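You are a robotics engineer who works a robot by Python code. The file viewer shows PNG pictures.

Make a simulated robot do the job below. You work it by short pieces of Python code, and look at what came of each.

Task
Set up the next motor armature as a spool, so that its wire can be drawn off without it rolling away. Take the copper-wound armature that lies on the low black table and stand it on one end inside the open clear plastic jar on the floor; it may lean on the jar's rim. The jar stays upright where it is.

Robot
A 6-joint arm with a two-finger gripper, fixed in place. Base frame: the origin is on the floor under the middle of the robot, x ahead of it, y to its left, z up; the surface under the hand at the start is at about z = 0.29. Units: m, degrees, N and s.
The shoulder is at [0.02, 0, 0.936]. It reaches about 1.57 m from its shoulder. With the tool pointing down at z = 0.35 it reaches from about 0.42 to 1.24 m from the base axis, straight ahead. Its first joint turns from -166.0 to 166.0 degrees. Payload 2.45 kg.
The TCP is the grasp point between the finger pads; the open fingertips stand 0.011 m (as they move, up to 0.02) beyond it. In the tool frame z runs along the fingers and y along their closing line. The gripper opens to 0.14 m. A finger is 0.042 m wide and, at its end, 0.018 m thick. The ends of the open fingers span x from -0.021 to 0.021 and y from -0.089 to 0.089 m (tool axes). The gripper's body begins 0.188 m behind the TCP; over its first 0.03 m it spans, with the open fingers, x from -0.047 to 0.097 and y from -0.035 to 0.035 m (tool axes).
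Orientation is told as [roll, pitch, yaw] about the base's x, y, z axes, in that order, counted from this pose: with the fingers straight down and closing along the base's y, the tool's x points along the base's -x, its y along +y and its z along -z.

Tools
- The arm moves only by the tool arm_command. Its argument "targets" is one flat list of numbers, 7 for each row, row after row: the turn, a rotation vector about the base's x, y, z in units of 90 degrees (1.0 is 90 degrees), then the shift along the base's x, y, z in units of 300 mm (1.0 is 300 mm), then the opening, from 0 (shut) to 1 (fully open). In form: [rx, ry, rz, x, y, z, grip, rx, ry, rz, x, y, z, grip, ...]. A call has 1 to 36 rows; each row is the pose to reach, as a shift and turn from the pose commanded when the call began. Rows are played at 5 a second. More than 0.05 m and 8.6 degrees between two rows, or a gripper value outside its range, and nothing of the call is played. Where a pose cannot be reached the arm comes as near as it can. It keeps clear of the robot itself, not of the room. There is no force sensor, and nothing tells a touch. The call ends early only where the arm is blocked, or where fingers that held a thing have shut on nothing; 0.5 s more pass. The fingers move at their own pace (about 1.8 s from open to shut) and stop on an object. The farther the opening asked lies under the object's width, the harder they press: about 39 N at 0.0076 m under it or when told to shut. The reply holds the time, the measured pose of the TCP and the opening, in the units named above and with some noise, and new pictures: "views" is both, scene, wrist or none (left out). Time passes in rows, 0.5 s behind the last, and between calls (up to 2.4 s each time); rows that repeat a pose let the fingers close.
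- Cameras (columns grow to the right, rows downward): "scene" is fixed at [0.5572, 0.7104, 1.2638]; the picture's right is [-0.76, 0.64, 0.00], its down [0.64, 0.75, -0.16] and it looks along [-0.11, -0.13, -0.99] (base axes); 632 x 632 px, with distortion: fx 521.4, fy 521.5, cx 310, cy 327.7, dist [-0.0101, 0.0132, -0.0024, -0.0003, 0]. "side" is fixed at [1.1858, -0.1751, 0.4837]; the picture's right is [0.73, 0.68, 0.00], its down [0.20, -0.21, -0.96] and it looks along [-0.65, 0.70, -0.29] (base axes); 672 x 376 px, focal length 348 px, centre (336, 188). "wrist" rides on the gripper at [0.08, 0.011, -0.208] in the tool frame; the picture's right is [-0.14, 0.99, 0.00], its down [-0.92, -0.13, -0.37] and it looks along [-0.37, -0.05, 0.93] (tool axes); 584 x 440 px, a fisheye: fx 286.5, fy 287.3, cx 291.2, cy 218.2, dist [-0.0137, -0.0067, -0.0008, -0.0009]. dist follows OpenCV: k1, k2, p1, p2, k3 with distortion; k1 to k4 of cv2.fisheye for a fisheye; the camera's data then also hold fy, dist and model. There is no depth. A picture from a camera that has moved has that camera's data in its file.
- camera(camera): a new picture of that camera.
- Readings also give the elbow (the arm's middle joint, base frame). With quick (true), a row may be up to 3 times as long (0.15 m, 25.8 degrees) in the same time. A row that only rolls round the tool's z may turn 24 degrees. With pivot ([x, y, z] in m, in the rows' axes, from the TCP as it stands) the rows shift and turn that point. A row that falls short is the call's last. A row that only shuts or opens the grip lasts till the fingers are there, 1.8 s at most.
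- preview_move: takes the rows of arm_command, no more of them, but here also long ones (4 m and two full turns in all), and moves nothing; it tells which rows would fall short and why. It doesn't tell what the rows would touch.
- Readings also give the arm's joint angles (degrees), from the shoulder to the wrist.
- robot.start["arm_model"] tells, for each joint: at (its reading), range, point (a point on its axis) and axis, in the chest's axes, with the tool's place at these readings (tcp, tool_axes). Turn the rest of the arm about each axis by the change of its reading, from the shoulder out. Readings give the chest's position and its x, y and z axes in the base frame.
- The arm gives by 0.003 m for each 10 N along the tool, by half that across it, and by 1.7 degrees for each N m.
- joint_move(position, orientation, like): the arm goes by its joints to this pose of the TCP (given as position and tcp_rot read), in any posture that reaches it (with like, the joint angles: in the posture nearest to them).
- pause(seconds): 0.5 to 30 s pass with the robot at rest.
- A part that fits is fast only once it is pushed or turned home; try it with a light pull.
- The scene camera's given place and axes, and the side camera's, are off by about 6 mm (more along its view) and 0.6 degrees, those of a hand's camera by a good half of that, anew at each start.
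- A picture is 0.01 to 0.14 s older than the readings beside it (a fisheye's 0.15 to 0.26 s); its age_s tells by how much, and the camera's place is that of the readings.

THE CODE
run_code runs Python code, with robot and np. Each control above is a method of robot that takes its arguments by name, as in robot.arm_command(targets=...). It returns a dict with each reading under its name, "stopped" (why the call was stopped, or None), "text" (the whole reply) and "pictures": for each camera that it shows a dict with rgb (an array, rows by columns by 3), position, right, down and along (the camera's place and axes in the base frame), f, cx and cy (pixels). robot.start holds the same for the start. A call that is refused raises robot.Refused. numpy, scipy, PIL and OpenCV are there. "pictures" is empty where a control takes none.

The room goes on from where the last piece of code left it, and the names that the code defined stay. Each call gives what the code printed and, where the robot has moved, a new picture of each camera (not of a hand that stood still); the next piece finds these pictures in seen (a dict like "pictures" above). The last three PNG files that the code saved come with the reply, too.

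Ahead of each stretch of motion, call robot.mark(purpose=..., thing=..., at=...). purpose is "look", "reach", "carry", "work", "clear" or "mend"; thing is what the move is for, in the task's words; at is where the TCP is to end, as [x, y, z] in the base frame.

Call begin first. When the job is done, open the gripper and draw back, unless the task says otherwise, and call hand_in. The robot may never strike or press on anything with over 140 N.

Request:
begin()

```text
The code runs in /workdir/runs/start0.
time: 0.0
position: [0.2597, 0.8683, 0.5815]
tcp_rot: [0.0, 0.1, 0.0]
finger_gap: 0.1399
joint angles: [-74.6, 50.4, 0.0, 97.9, 0.0, 31.6, 74.6]
elbow: [0.173, 0.5478, 1.3439]
chest position: [0.0002, 0.0015, 0.9363]
chest axes: [[1.0, -0.0002, 0.0], [0.0002, 1.0, -0.0002], [0.0, 0.0002, 1.0]]
at 0 s; pictures: scene, wrist, side
```

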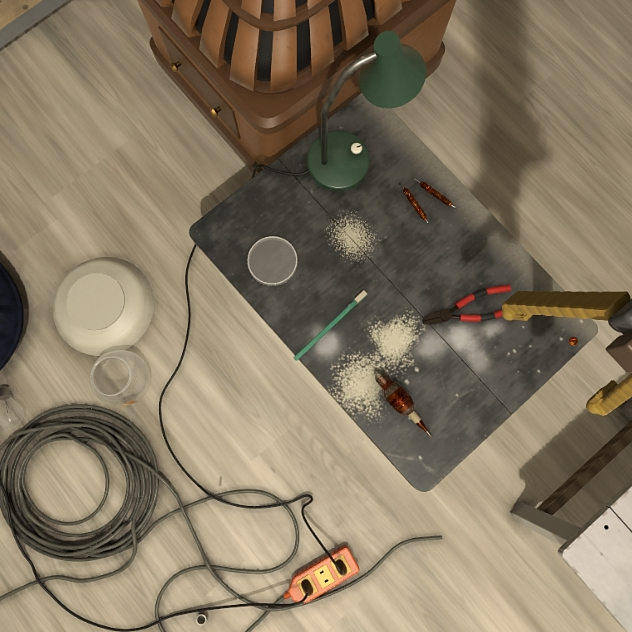

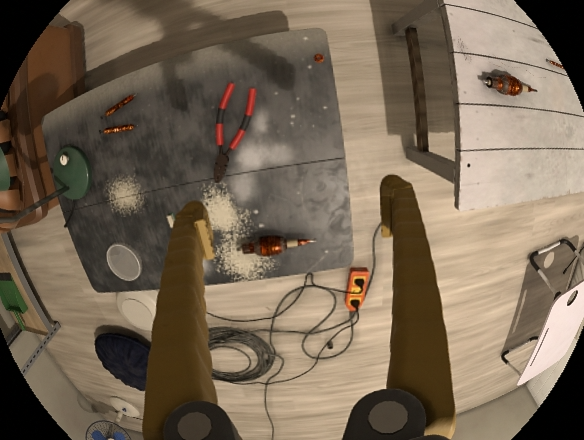

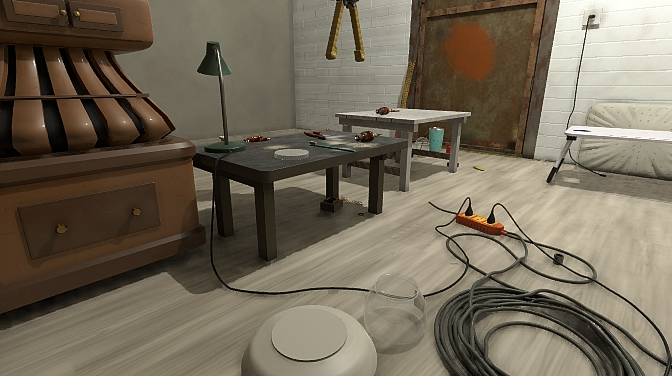

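```python
import cv2
from PIL import Image
s=robot.start
print({k:(v if k!='pictures' else None) for k,v in s.items()})
for n,p in s['pictures'].items():
    print(n,{k:v for k,v in p.items() if k!='rgb'})
def crop(p,x0,y0,x1,y1,sc,name):
    im=Image.fromarray(np.asarray(p['rgb']).astype(np.uint8)).crop((x0,y0,x1,y1)).resize(((x1-x0)*sc,(y1-y0)*sc),Image.BICUBIC)
    im.save(name)
P=s['pictures']
crop(P['scene'],350,350,450,450,9,'a.png')
crop(P['scene'],70,325,170,425,9,'b.png')
crop(P['side'],345,260,445,360,9,'c.png')
```

```text
{'stopped': None, 'text': 'time: 0.0\nposition: [0.2597, 0.8683, 0.5815]\ntcp_rot: [0.0, 0.1, 0.0]\nfinger_gap: 0.1399\njoint angles: [-74.6, 50.4, 0.0, 97.9, 0.0, 31.6, 74.6]\nelbow: [0.173, 0.5478, 1.3439]\nchest position: [0.0002, 0.0015, 0.9363]\nchest axes: [[1.0, -0.0002, 0.0], [0.0002, 1.0, -0.0002], [0.0, 0.0002, 1.0]]', 'time': 0.0, 'position': [0.2597, 0.8683, 0.5815], 'tcp_rot': [0.0, 0.1, 0.0], 'finger_gap': 0.1399, 'joint angles': [-74.6, 50.4, 0.0, 97.9, 0.0, 31.6, 74.6], 'elbow': [0.173, 0.5478, 1.3439], 'chest position': [0.0002, 0.0015, 0.9363], 'chest axes': [[1.0, -0.0002, 0.0], [0.0002, 1.0, -0.0002], [0.0, 0.0002, 1.0]], 'pictures': None, 'arm_model': {'at': [-74.61, 50.43, 0.0, 97.93, -0.01, 31.64, 74.62], 'range': [[-164.0, 164.0], [-84.0, 118.0], [0.0, 0.0], [2.0, 147.0], [-164.0, 164.0], [-115.0, 115.0], [-172.0, 172.0]], 'point': [[0.02, -0.0001, -0.2169], [0.02, -0.0002, 0.0003], [0.0629, 0.1559, 0.1341], [0.1712, 0.5495, 0.4093], [0.2066, 0.678, 0.2847], [0.2587, 0.8672, -0.0337], [0.2587, 0.8672, -0.1037]], 'axis': [[0.0, 0.0002, -1.0], [-0.9642, 0.2653, 0.0], [0.0, 0.0, 0.0], [-0.9642, 0.2653, 0.0], [0.1392, 0.5059, -0.8513], [-0.9642, 0.2653, 0.0], [0.0001, 0.0002, -1.0]], 'slides': [False, False, False, False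, False, False, False], 'tcp': [0.2587, 0.8673, -0.3537], 'tool_axes': [[-1.0, 0.0001, -0.0001], [0.0001, 1.0, 0.0002], [0.0001, 0.0002, -1.0]]}}
scene {'position': array([0.5572, 0.7104, 1.2638]), 'right': array([-0.7643,  0.6448,  0.    ]), 'down': array([ 0.6361,  0.754 , -0.1639]), 'along': array([-0.1057, -0.1253, -0.9865]), 'f': 521.4, 'cx': 310.0, 'cy': 327.7, 'fy': 521.5, 'dist': array([-0.0101,  0.0132, -0.0024, -0.0003,  0.    ]), 'model': 'radial', 'age_s': 0.126}
wrist {'position': array([0.1783, 0.8783, 0.7906]), 'right': array([ 1.365e-01,  9.907e-01, -8.000e-04]), 'down': array([ 0.9204, -0.1265,  0.3698]), 'along': array([ 0.3662, -0.0513, -0.9291]), 'f': 286.5, 'cx': 291.2, 'cy': 218.2, 'fy': 287.3, 'dist': array([-0.0137, -0.0067, -0.0008, -0.0009]), 'model': 'fisheye', 'age_s': 0.237}
side {'position': array([ 1.1858, -0.1751,  0.4837]), 'right': array([0.7319, 0.6814, 0.    ]), 'down': array([ 0.1991, -0.2139, -0.9563]), 'along': array([-0.6516,  0.7   , -0.2923]), 'f': 348.1, 'cx': 336.0, 'cy': 188.0, 'age_s': 0.111}
at 0 s; pictures: a.png, b.png, c.png
```

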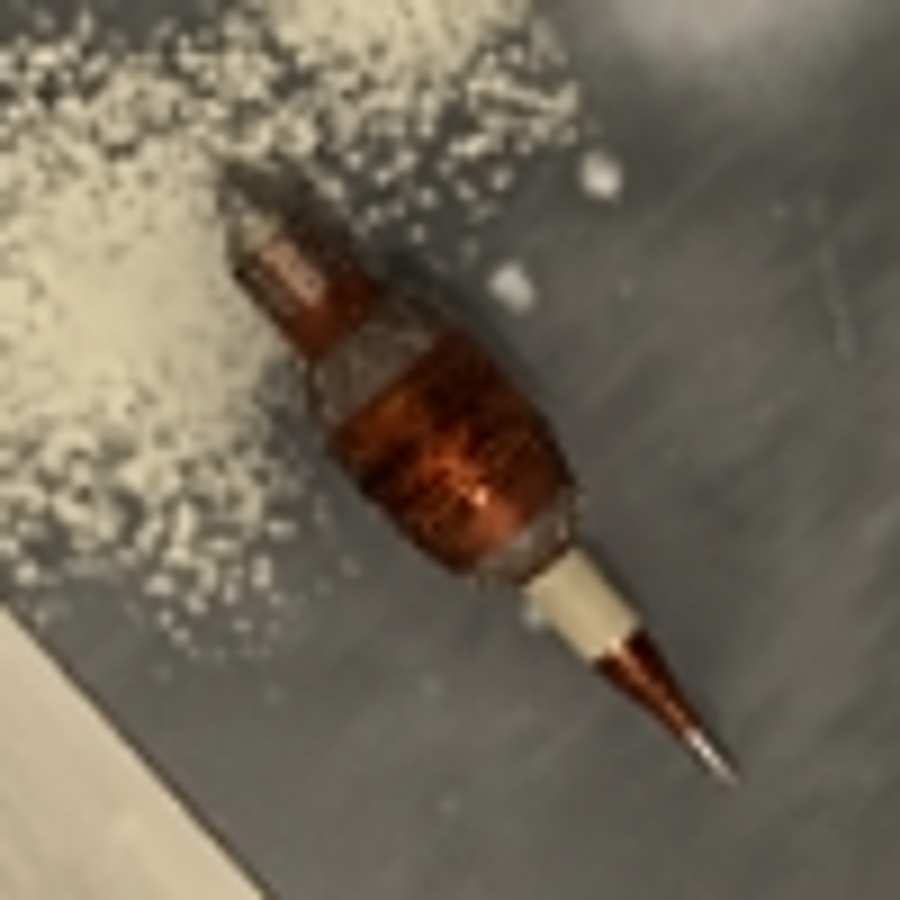

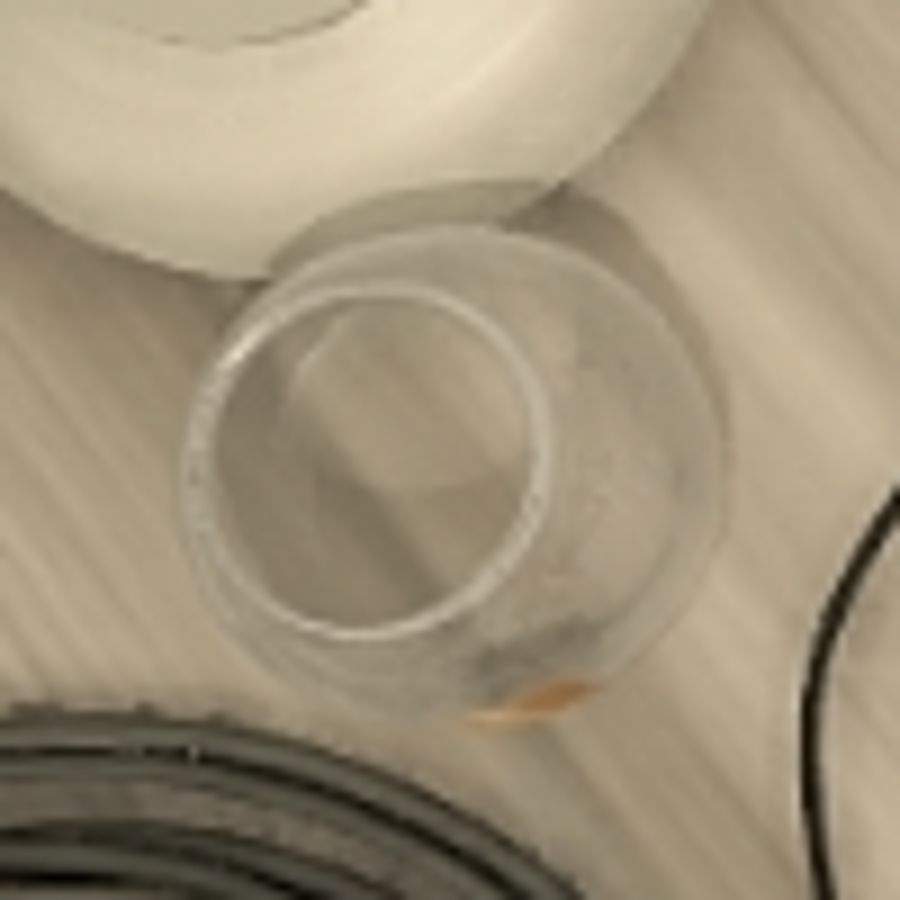

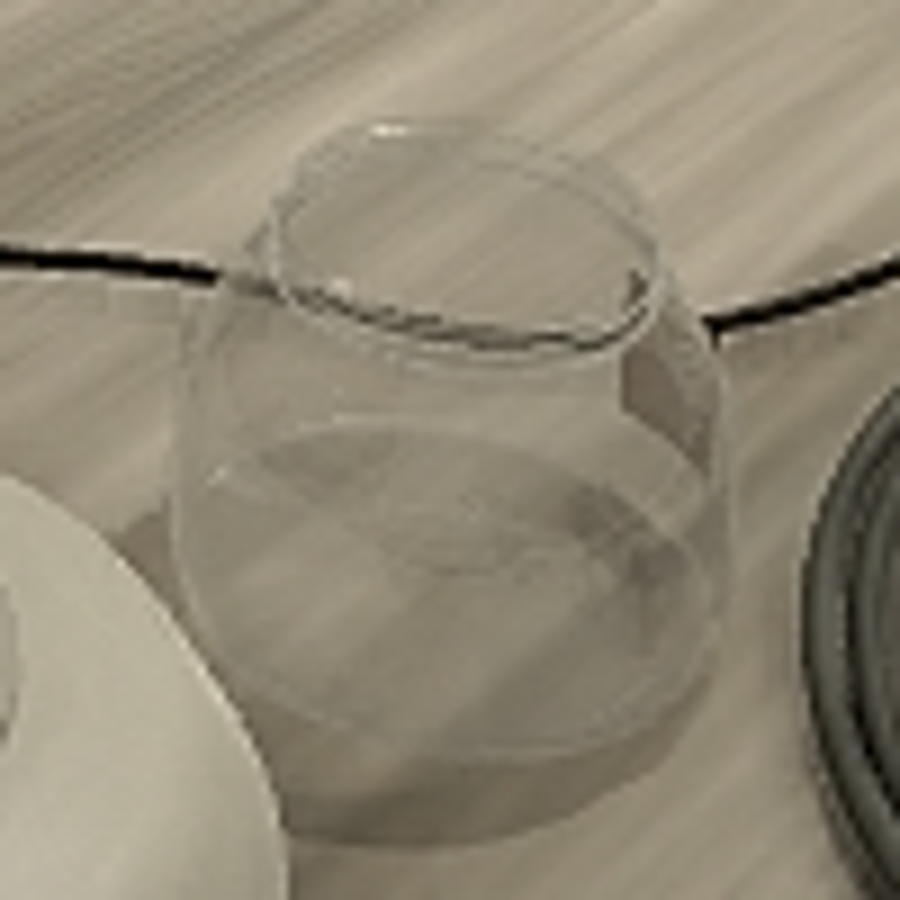

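```python
def K(p): return np.array([[p['f'],0,p['cx']],[0,p.get('fy',p['f']),p['cy']],[0,0,1.]])
def Rm(p): return np.array([p['right'],p['down'],p['along']],float)
def ray(p,u,v):
    pt=np.array([[[u,v]]],float)
    if p.get('model')=='fisheye': n=cv2.fisheye.undistortPoints(pt,K(p),np.array(p['dist'],float))[0,0]
    elif 'dist' in p: n=cv2.undistortPoints(pt,K(p),np.array(p['dist'],float))[0,0]
    else: n=np.array([(u-p['cx'])/p['f'],(v-p['cy'])/p['f']])
    d=Rm(p).T@np.array([n[0],n[1],1]); return np.array(p['position'],float),d/np.linalg.norm(d)
def proj(p,X):
    X=np.atleast_2d(X); c=(X-np.array(p['position']))@Rm(p).T
    if p.get('model')=='fisheye': return cv2.fisheye.projectPoints(c[:,None,:].copy(),np.zeros(3),np.zeros(3),K(p),np.array(p['dist'],float))[0][:,0]
    return cv2.projectPoints(c.copy(),np.zeros(3),np.zeros(3),K(p),np.array(p.get('dist',np.zeros(5)),float))[0][:,0]
def onz(p,u,v,z):
    o,d=ray(p,u,v); return o+d*(z-o[2])/d[2]
def tri(*rs):
    A=np.zeros((3,3));b=np.zeros(3)
    for o,d in rs:
        M=np.eye(3)-np.outer(d,d);A+=M;b+=M@o
    X=np.linalg.solve(A,b)
    return X,[np.linalg.norm(np.cross(X-o,d)) for o,d in rs]
def px(x0,y0,sc,u,v): return x0+u/sc-0.5,y0+v/sc-0.5
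np.set_printoptions(precision=4,suppress=True)
print('rim',tri(ray(P['scene'],*px(70,325,9,370,462)),ray(P['side'],*px(345,260,9,465,245))))
for u,v in [(225,165),(738,783),(455,455),(360,510),(535,390)]:
    print(onz(P['scene'],*px(350,350,9,u,v),0.313))
crop(P['wrist'],230,205,330,285,9,'a.png')
crop(P['side'],330,110,410,160,11,'b.png')
crop(P['wrist'],460,50,560,130,9,'c.png')
```

```text
rim (array([0.8506, 0.3574, 0.0853]), [np.float64(0.0047492111041429015), np.float64(0.004749211104142815)])
[0.4132 0.7224 0.313 ]
[0.4165 0.8809 0.313 ]
[0.4164 0.7962 0.313 ]
[0.4383 0.792  0.313 ]
[0.3955 0.7969 0.313 ]
at 0 s; pictures: a.png, b.png, c.png
```

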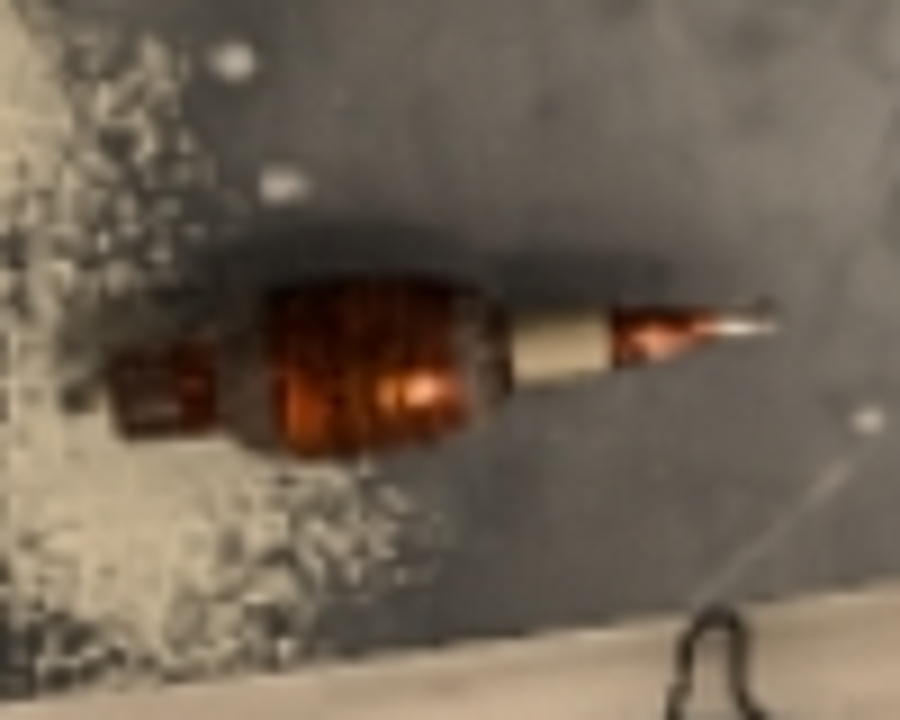

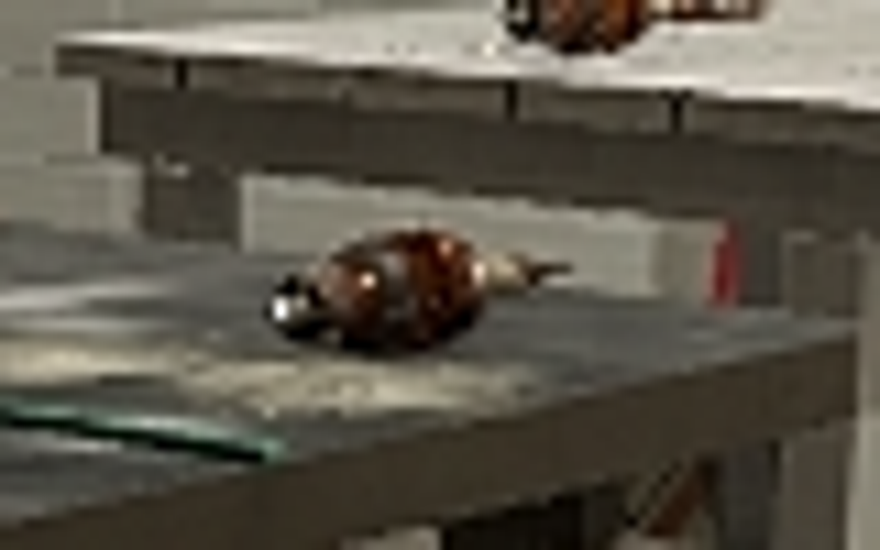

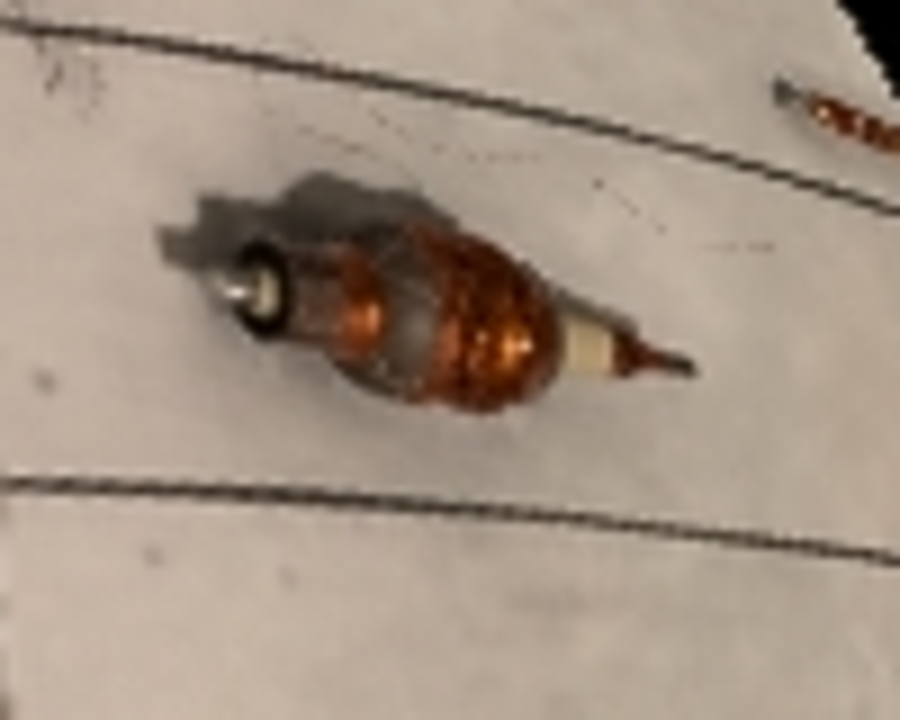

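```python
def avg(cam,n=6):
    ps=[robot.camera(camera=cam)['pictures'][cam] for _ in range(n)]
    p=dict(ps[-1]); p['rgb']=np.mean([np.asarray(q['rgb'],float) for q in ps],0)
    for k in ['position','right','down','along']: p[k]=np.mean([q[k] for q in ps],0)
    return p
A={c:avg(c) for c in ['scene','side','wrist']}
print({k:v for k,v in A['wrist'].items() if k!='rgb'})
r=robot.camera(camera='side');print(r['text'])
print('tip',tri(ray(P['scene'],*px(350,350,9,738,783)),ray(P['wrist'],*px(230,205,9,780,322)),ray(P['side'],*px(330,110,11,572,268))))
print('tip',tri(ray(P['scene'],*px(350,350,9,738,783)),ray(P['wrist'],*px(230,205,9,780,322))))
print('butt',tri(ray(P['scene'],*px(350,350,9,232,195)),ray(P['wrist'],*px(230,205,9,62,398)),ray(P['side'],*px(330,110,11,280,312))))
print('butt',tri(ray(P['scene'],*px(350,350,9,232,195)),ray(P['wrist'],*px(230,205,9,62,398))))
print('mid',tri(ray(P['scene'],*px(350,350,9,448,452)),ray(P['wrist'],*px(230,205,9,365,367)),ray(P['side'],*px(330,110,11,415,292))))
print('dot1',tri(ray(P['scene'],*px(350,350,9,600,175)),ray(P['wrist'],*px(230,205,9,232,62))))
print('dot2',tri(ray(P['scene'],*px(350,350,9,512,287)),ray(P['wrist'],*px(230,205,9,283,185))))
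def cropc(p,x0,y0,x1,y1,sc,name,curves=[],lo=None,hi=None):
    a=np.asarray(p['rgb'],float)[y0:y1,x0:x1]
    if lo is None: lo,hi=np.percentile(a,1),np.percentile(a,99.8)
    a=np.clip((a-lo)/(hi-lo),0,1)*255
    a=np.clip(cv2.resize(a,None,fx=sc,fy=sc,interpolation=cv2.INTER_CUBIC),0,255).astype(np.uint8).copy()
    for c in curves:
        q=(proj(p,c)+0.5-[x0,y0])*sc
        for u,v in q: cv2.circle(a,(int(u),int(v)),2,(0,255,255),-1)
    Image.fromarray(a).save(name)
cropc(A['scene'],70,325,170,425,9,'a.png',lo=90,hi=210)
cropc(A['side'],345,260,445,360,9,'b.png',lo=80,hi=190)
cropc(A['scene'],350,350,450,450,9,'c.png',lo=0,hi=170)
```

```text
{'position': array([0.1783, 0.8783, 0.7906]), 'right': array([ 0.1365,  0.9907, -0.0008]), 'down': array([ 0.9204, -0.1265,  0.3698]), 'along': array([ 0.3662, -0.0513, -0.9291]), 'f': 286.5, 'cx': 291.2, 'cy': 218.2, 'fy': 287.3, 'dist': array([-0.0137, -0.0067, -0.0008, -0.0009]), 'model': 'fisheye', 'age_s': 0.237}
taken
tip (array([0.4206, 0.8892, 0.2987]), [np.float64(0.008420726655076614), np.float64(0.004159680529771593), np.float64(0.004738995782930982)])
tip (array([0.417 , 0.8869, 0.3089]), [np.float64(0.005301189334618688), np.float64(0.005301189334618349)])
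butt (array([0.4198, 0.734 , 0.3004]), [np.float64(0.008023871367485405), np.float64(0.0022410455234704225), np.float64(0.006023008152358548)])
butt (array([0.4169, 0.7325, 0.3034]), [np.float64(0.004949310094886609), np.float64(0.004949310094886638)])
mid (array([0.4207, 0.8013, 0.2995]), [np.float64(0.0076661853696046375), np.float64(0.002177918188408639), np.float64(0.00566539990972685)])
dot1 (array([0.3526, 0.7799, 0.2845]), [np.float64(0.0053908468944693765), np.float64(0.005390846894469372)])
dot2 (array([0.382 , 0.7855, 0.284 ]), [np.float64(0.005421803095396351), np.float64(0.005421803095396381)])
at 0 s; pictures: a.png, b.png, c.png
```

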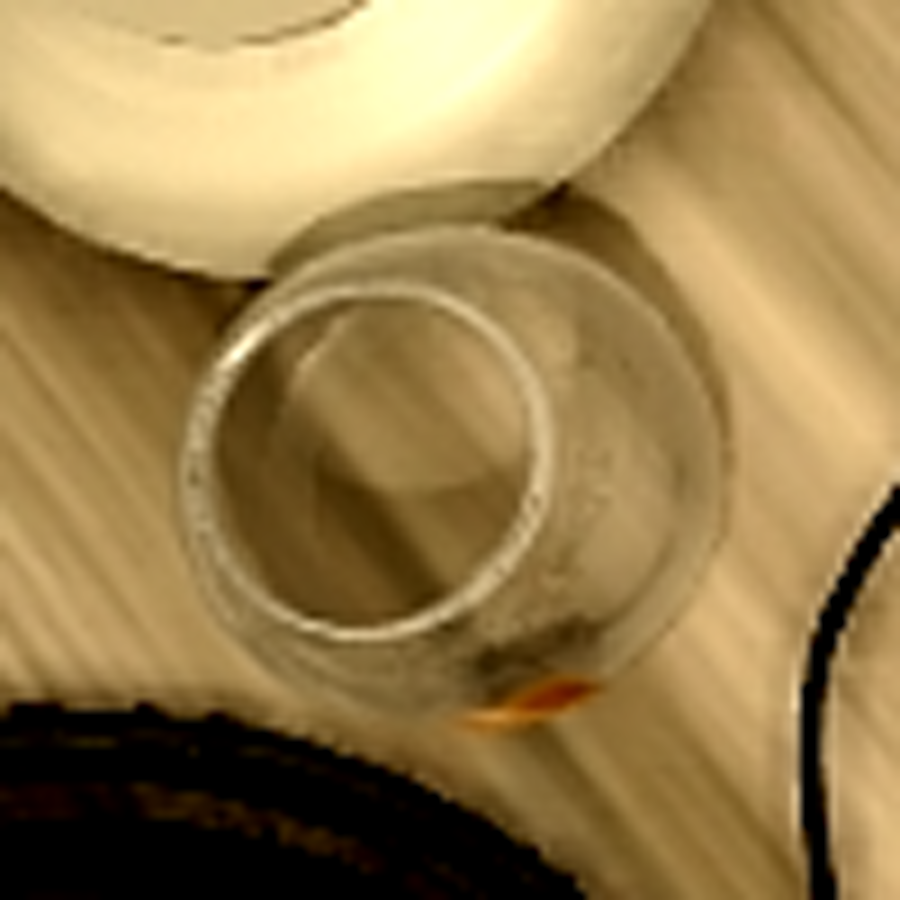

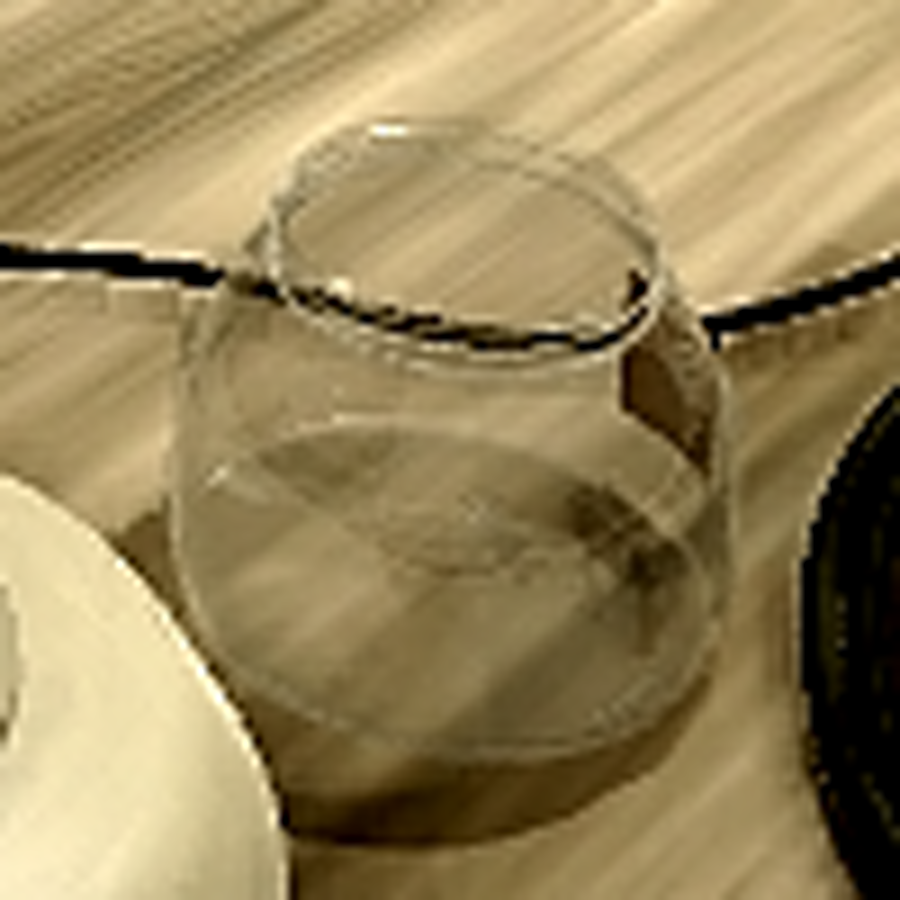

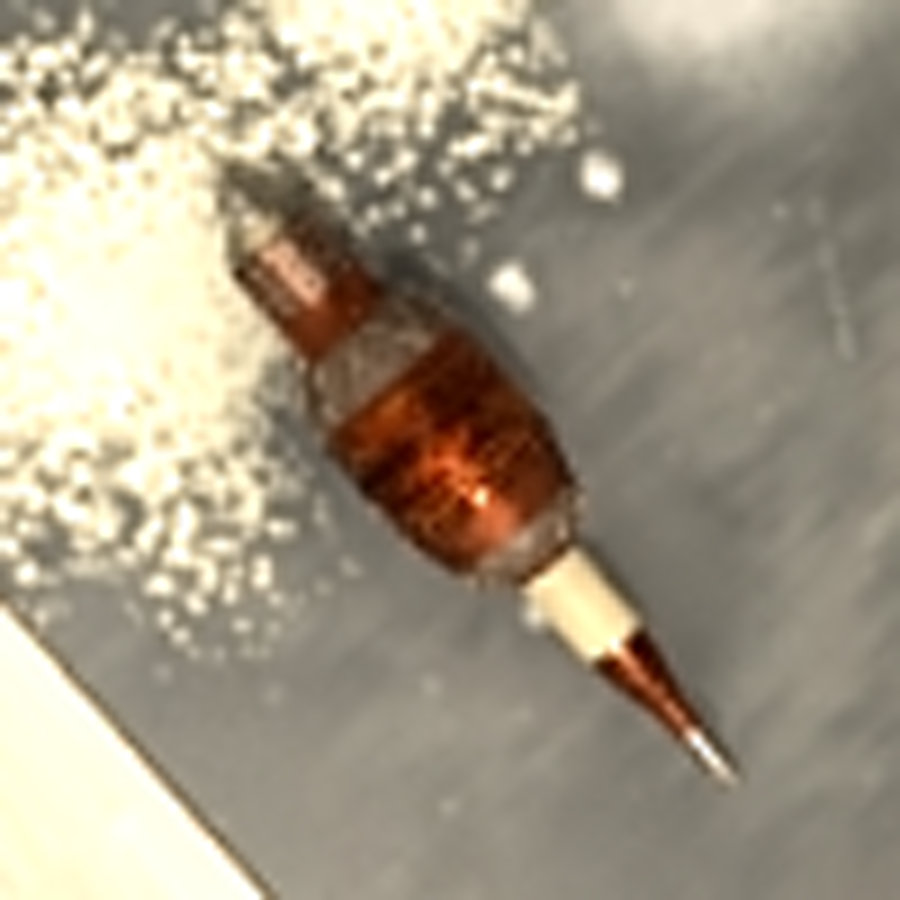

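```python
crop(P['scene'],482,275,632,425,6,'a.png')
crop(P['side'],305,0,385,80,11,'b.png')
crop(P['wrist'],150,160,430,300,4,'c.png')
```

```text
at 0 s; pictures: a.png, b.png, c.png
```

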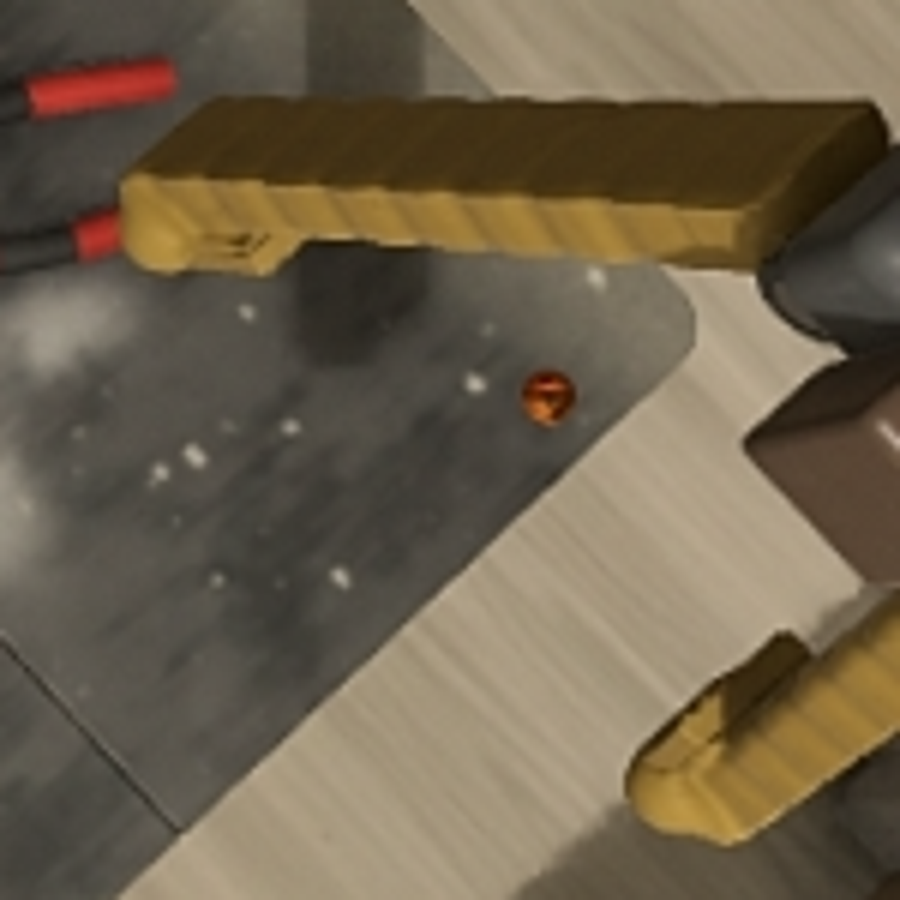

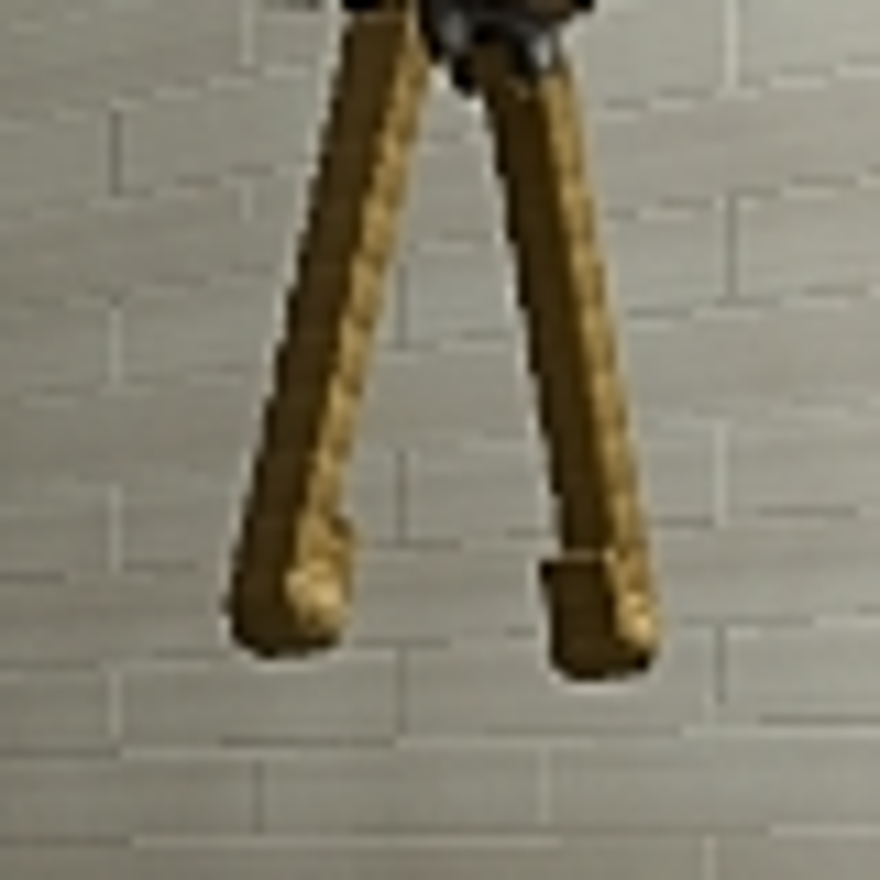

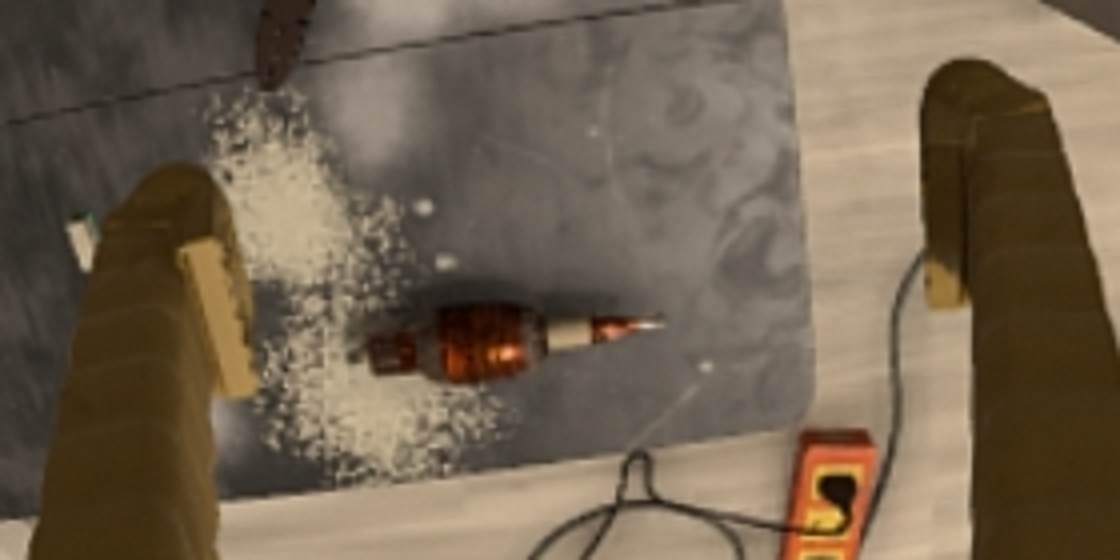

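```python
crop(P['scene'],170,120,632,632,3,'a.png')
crop(P['side'],180,90,580,290,4,'b.png')
crop(P['wrist'],30,20,490,380,3,'c.png')
```

```text
at 0 s; pictures: a.png, b.png, c.png
```

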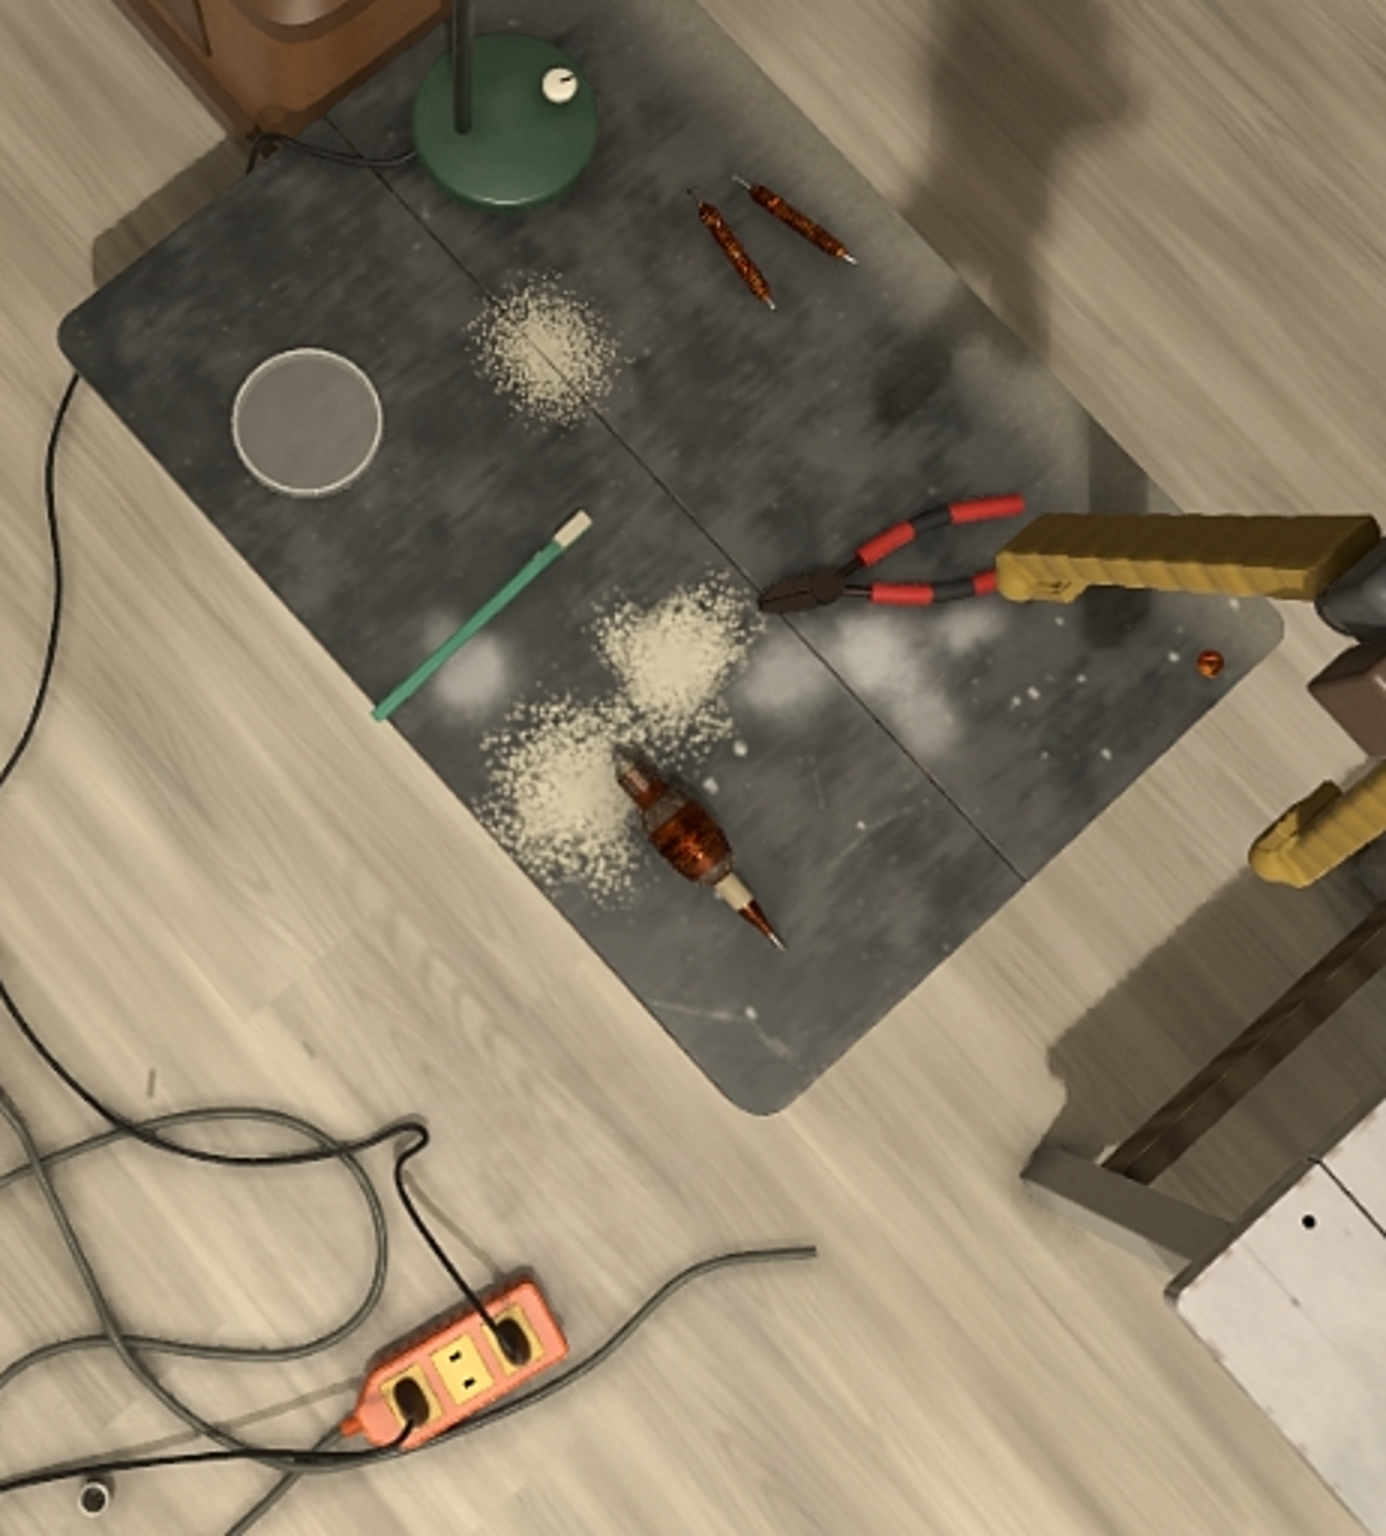

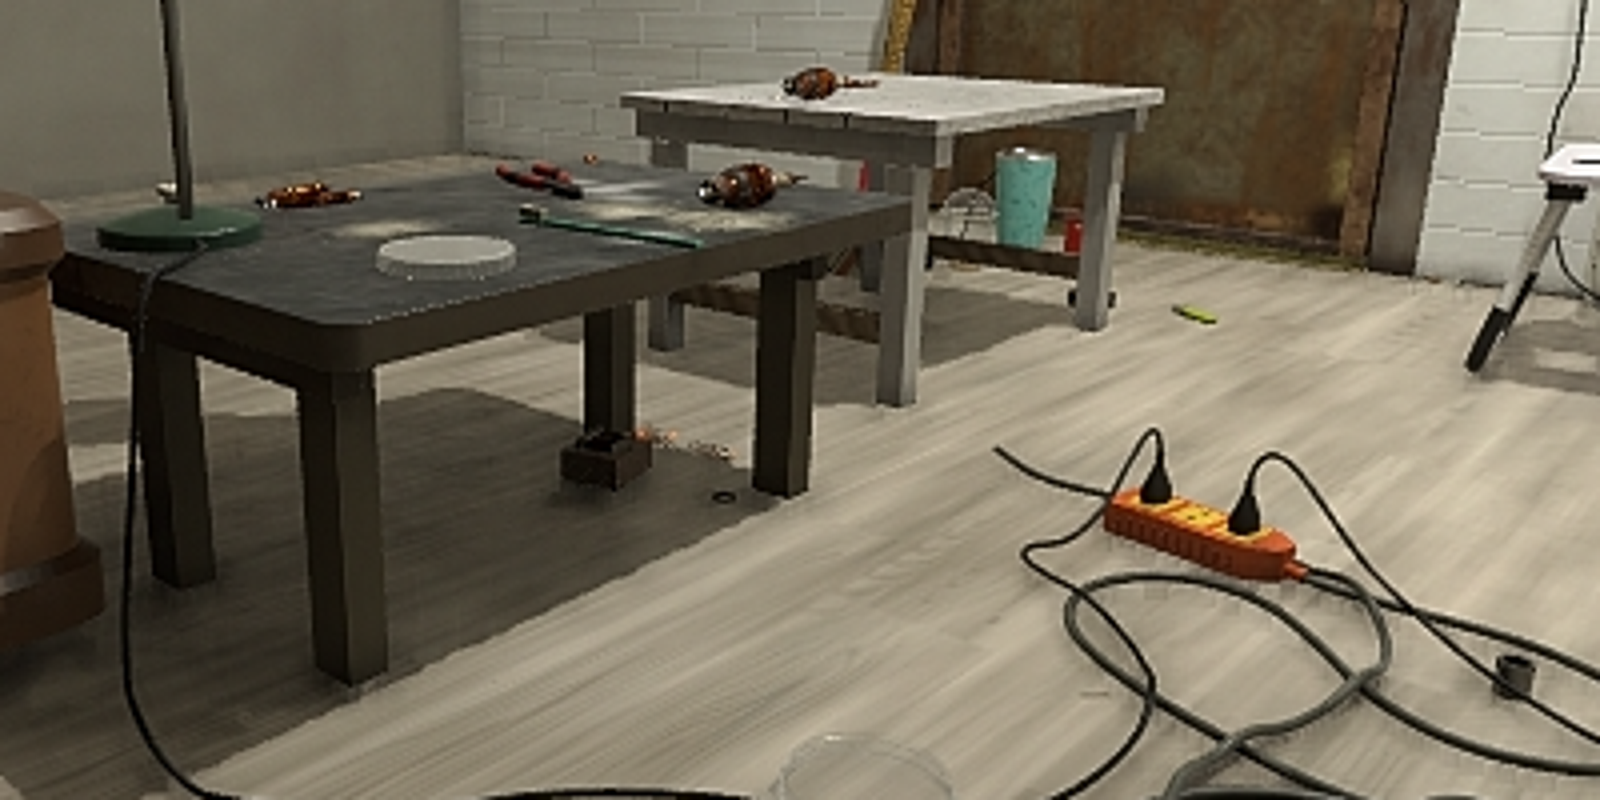

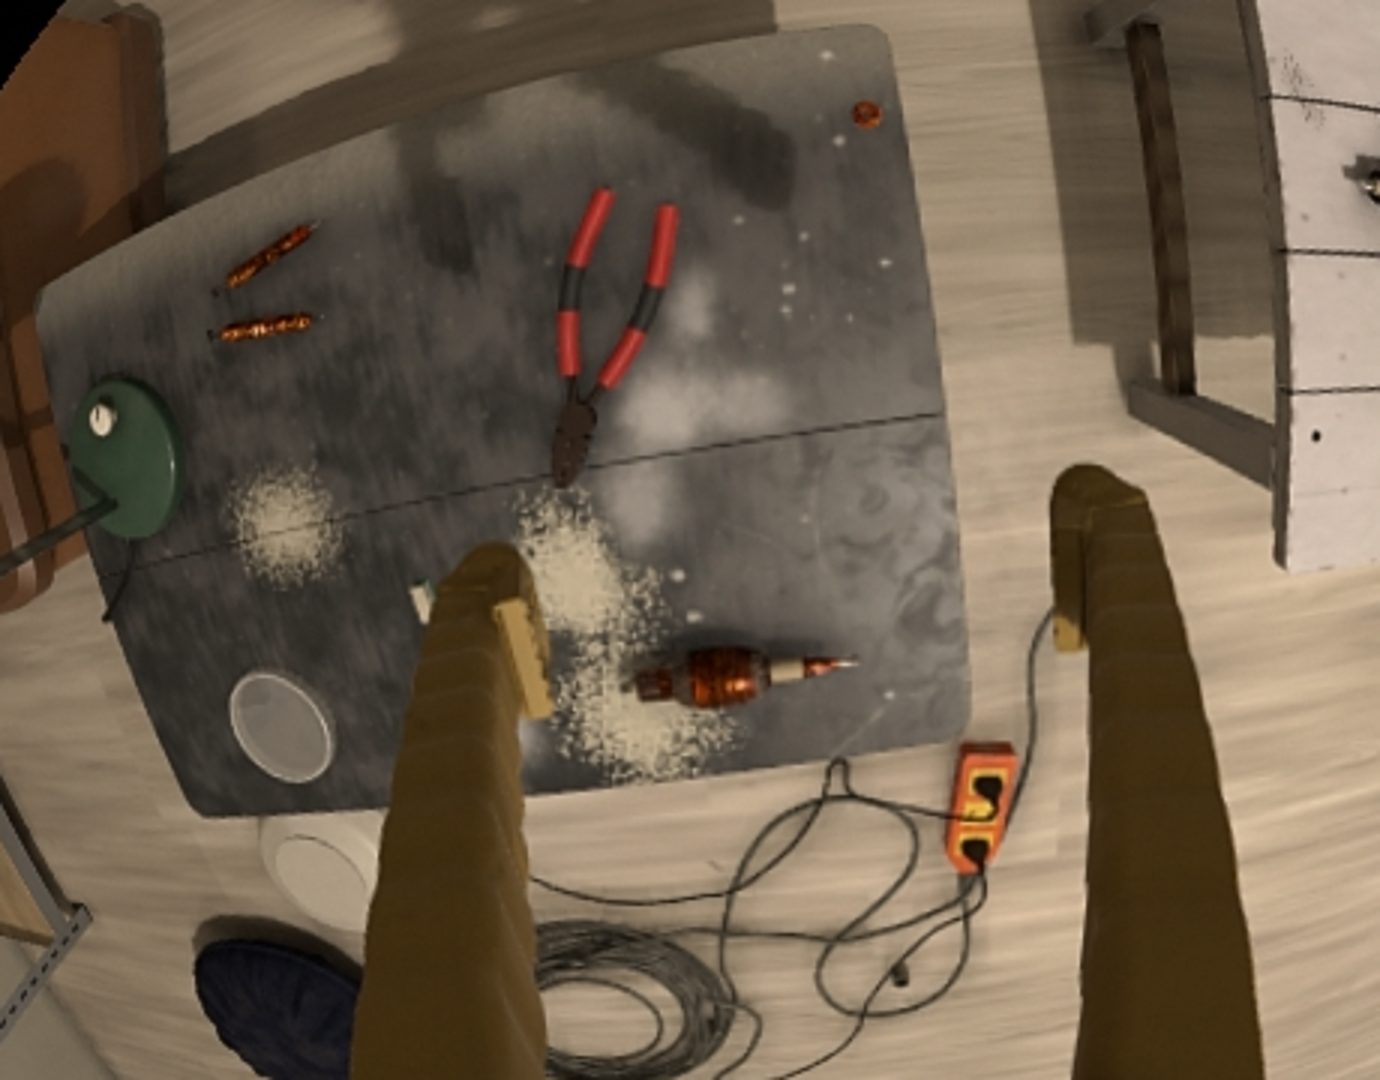

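```python
from scipy.spatial.transform import Rotation as Rot, Slerp
from scipy.optimize import least_squares
S=lambda u,v:('scene0',px(170,120,3,u,v)); D=lambda u,v:('side0',px(180,90,4,u,v)); W=lambda u,v:('wrist0',px(30,20,3,u,v))
views={'scene0':P['scene'],'side0':P['side'],'wrist0':P['wrist']}
obs={
'ball':[S(1210,663),D(591,159),W(866,114)],
'knob':[S(560,85),W(100,420),D(172,185)],
'lid':[S(307.5,421),W(281,727),D(446,248)],
't_dot1':[S(740,748),W(678,575)],
't_dot2':[S(711,785),W(694,617)],
't_dot3':[S(751,1012),W(889,695)],
't_dot4':[S(861,825),W(805,519)],
't_dot5':[S(1106,753),W(885,262)],
't_dot6':[S(1173,656),W(839,141)],
't_dot7':[S(1234,603),W(826,56)],
't_dot8':[S(1059,621),W(739,219)],
't_seam':[S(1026,881),W(943,413)],
'hole':[S(1309,1221),W(1316,436)],
'f_mark':[S(151,1082),W(716,866),D(1095,694)],
'cableend':[S(816,1251),D(994,449)],
'cyl':[S(93,1498),D(1516,661),W(902,981)],
'wcorner':[S(1174,1301),D(941,123),W(1288,571)],
'pliersend':[S(1024,503),W(605,190)],
'brush':[S(376,717),D(703,244)],
'strip':[S(461,1369),D(1197,514),W(981,816)],
'cross':[S(133,1130),D(1151,694),W(733,889)],
'tip':[('scene0',px(350,350,9,738,783)),('wrist0',px(230,205,9,780,322)),('side0',px(330,110,11,572,268))],
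'butt':[('scene0',px(350,350,9,232,195)),('wrist0',px(230,205,9,62,398)),('side0',px(330,110,11,278,312))],
'sl1':[('scene0',px(350,350,9,617,643)),('wrist0',px(230,205,9,612,338))],
'mid':[('scene0',px(350,350,9,448,452)),('wrist0',px(230,205,9,365,367)),('side0',px(330,110,11,412,292))],
'rim':[('scene0',px(70,325,9,370,462)),('side0',px(345,260,9,465,243))],
'bowl':[('scene0',(95.3,301)),('side0',(309,331))],
}
cams=['scene','side','wrist']
def corr(p,x):
    q=dict(p);R=Rm(p)
    q['position']=np.array(p['position'])+R.T@x[:3]
    R2=Rot.from_rotvec(x[3:]).as_matrix()@R
    q['right'],q['down'],q['along']=R2
    return q
def BA(obs,views,known={},verbose=True):
    names=list(obs)
    X0=[tri(*[ray(views[v],*uv) for v,uv in obs[n]])[0] if n not in known else known[n][0] for n in names]
    def res(x,full=False):
        V={k:corr(p,x[6*i:6*i+6]) for k,p in views.items() for i,c in enumerate(cams) if k.startswith(c)}
        r=list(x[:18]/np.array([.004,.004,.007,.007,.007,.007]*2+[.0022,.0022,.004,.004,.004,.004]))
        r.append((x[18]-0.29)/0.005); out={}
        for j,n in enumerate(names):
            X=x[19+3*j:22+3*j]; e=[]
            for v,uv in obs[n]:
                d=proj(V[v],X)[0]-uv; e.append(np.round(d,1).tolist()); r+=list(d/(0.35 if n not in('butt','bowl','mid','rim','knob','cross','strip','wcorner','brush') else 0.8))
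            if n.startswith('t_'): r.append((X[2]-x[18])/0.0003)
            if n.startswith('f_'): r.append(X[2]/0.0005)
            if n=='cableend': r.append((X[2]-0.004)/0.002)
            if n in known: r+=list((X-known[n][0])/known[n][1])
            out[n]=(X,e)
        return (V,out) if full else np.array(r)
    x0=np.r_[np.zeros(18),0.29,np.ravel(X0)]
    so=least_squares(res,x0,loss='soft_l1',f_scale=2,x_scale=0.005)
    V,out=res(so.x,True)
    cov=np.linalg.inv(so.jac.T@so.jac);sd=np.sqrt(np.diag(cov))
    if verbose:
        print('cost',so.cost,'table',so.x[18],sd[18]);print(so.x[:18].reshape(3,6))
        for j,n in enumerate(names): print(n,out[n][0],sd[19+3*j:22+3*j],out[n][1])
    return so.x,V,out
xb,V,out=BA(obs,views)
T=np.array(s['position'])
print('fingerball L',tri(ray(V['scene0'],*px(482,275,6,160,235)),ray(V['side0'],*px(305,0,11,318,605)))[0]-T)
print('fingerball R',tri(ray(V['scene0'],*px(482,275,6,668,795)),ray(V['side0'],*px(305,0,11,636,628)))[0]-T)
print('padcorner R',tri(ray(V['scene0'],*px(482,275,6,780,632)),ray(V['side0'],*px(305,0,11,540,562)))[0]-T)
```

```text
cost 12.220339722703901 table 0.28945510962974513 0.0019452281947376082
[[ 0.0003  0.0041 -0.0015  0.0035 -0.0017  0.0015]
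 [-0.0013  0.0009  0.0029 -0.0082  0.0019  0.0065]
 [-0.0008  0.0001 -0.0018  0.0034  0.0052  0.0004]]
ball [0.0928 0.9327 0.2924] [0.003  0.0028 0.0027] [[0.1, -0.1], [-0.1, 0.1], [0.0, 0.1]]
knob [0.1646 0.3862 0.3252] [0.0029 0.0033 0.0031] [[0.1, -0.2], [0.4, 0.2], [-0.2, -0.1]]
lid [0.428  0.4478 0.3002] [0.0027 0.0028 0.002 ] [[0.2, -0.1], [-0.2, 0.2], [0.2, 0.2]]
t_dot1 [0.3542 0.7818 0.2894] [0.0026 0.0026 0.002 ] [[0.1, 0.1], [-0.1, 0.1]]
t_dot2 [0.3836 0.7871 0.2895] [0.0027 0.0026 0.002 ] [[-0.0, 0.0], [0.0, -0.0]]
t_dot3 [0.4568 0.9058 0.2895] [0.0028 0.0027 0.002 ] [[-0.1, 0.0], [0.0, -0.1]]
t_dot4 [0.3289 0.8658 0.2895] [0.0027 0.0026 0.002 ] [[0.0, 0.1], [-0.0, -0.0]]
t_dot5 [0.1812 0.9319 0.2894] [0.0028 0.0027 0.002 ] [[0.1, -0.0], [-0.1, 0.1]]
t_dot6 [0.1065 0.9152 0.2895] [0.0029 0.0028 0.002 ] [[-0.0, 0.2], [-0.1, -0.1]]
t_dot7 [0.0533 0.9156 0.2895] [0.0031 0.0028 0.002 ] [[-0.2, 0.1], [0.1, -0.2]]
t_dot8 [0.1455 0.8525 0.2894] [0.0028 0.0027 0.002 ] [[0.3, -0.1], [-0.1, 0.2]]
t_seam [0.2741 0.9565 0.2895] [0.0027 0.0028 0.002 ] [[-0.1, -0.2], [0.2, 0.0]]
hole [0.2974 1.1869 0.3389] [0.0029 0.0032 0.0029] [[-0.0, -0.0], [0.1, -0.0]]
f_mark [ 0.8219  0.7    -0.    ] [0.0037 0.0034 0.0005] [[-0.0, 0.2], [-0.1, -0.1], [-0.1, -0.0]]
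cableend [0.508  1.128  0.0041] [0.0036 0.0038 0.0016] [[0.1, -0.2], [0.4, -0.0]]
cyl [1.0352 0.9062 0.0247] [0.004  0.0037 0.0018] [[0.1, 0.0], [-0.1, 0.1], [-0.1, 0.3]]
wcorner [0.3857 1.1705 0.3361] [0.003  0.0034 0.0031] [[0.3, 0.4], [-0.7, 0.2], [-0.5, 0.2]]
pliersend [0.1156 0.7812 0.3018] [0.0028 0.0027 0.0031] [[-0.0, -0.1], [0.1, 0.1]]
brush [0.5163 0.6209 0.2928] [0.003  0.0029 0.0028] [[-0.1, 0.3], [-0.5, -0.1]]
strip [0.7675 1.0101 0.034 ] [0.0038 0.0038 0.0029] [[0.0, -0.0], [0.1, -0.1], [-0.0, -0.1]]
cross [0.8543 0.718  0.0057] [0.0039 0.0037 0.0024] [[-0.5, -0.2], [-0.1, -0.2], [0.6, -0.5]]
tip [0.4194 0.8886 0.3095] [0.0027 0.0026 0.002 ] [[-0.3, 0.1], [0.1, -0.3], [-0.0, -0.4]]
butt [0.4186 0.7347 0.3088] [0.0028 0.0027 0.0026] [[-0.1, -0.2], [0.3, 0.1], [-0.3, -0.0]]
sl1 [0.4189 0.8529 0.3092] [0.0027 0.0026 0.0023] [[0.0, 0.1], [-0.1, -0.0]]
mid [0.4193 0.8015 0.3087] [0.0028 0.0027 0.0026] [[-0.2, -0.4], [0.5, 0.0], [-0.1, -0.1]]
rim [0.8491 0.3644 0.0896] [0.0038 0.0037 0.0022] [[0.0, -0.1], [0.1, 0.0]]
bowl [0.781  0.1859 0.0485] [0.004  0.0039 0.0025] [[0.0, -0.0], [0.0, 0.0]]
fingerball L [ 0.013  -0.0838  0.0031]
fingerball R [0.015  0.076  0.0054]
padcorner R [-0.017   0.0599  0.0278]
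at 0 s; pictures: none, as the robot has not moved
```

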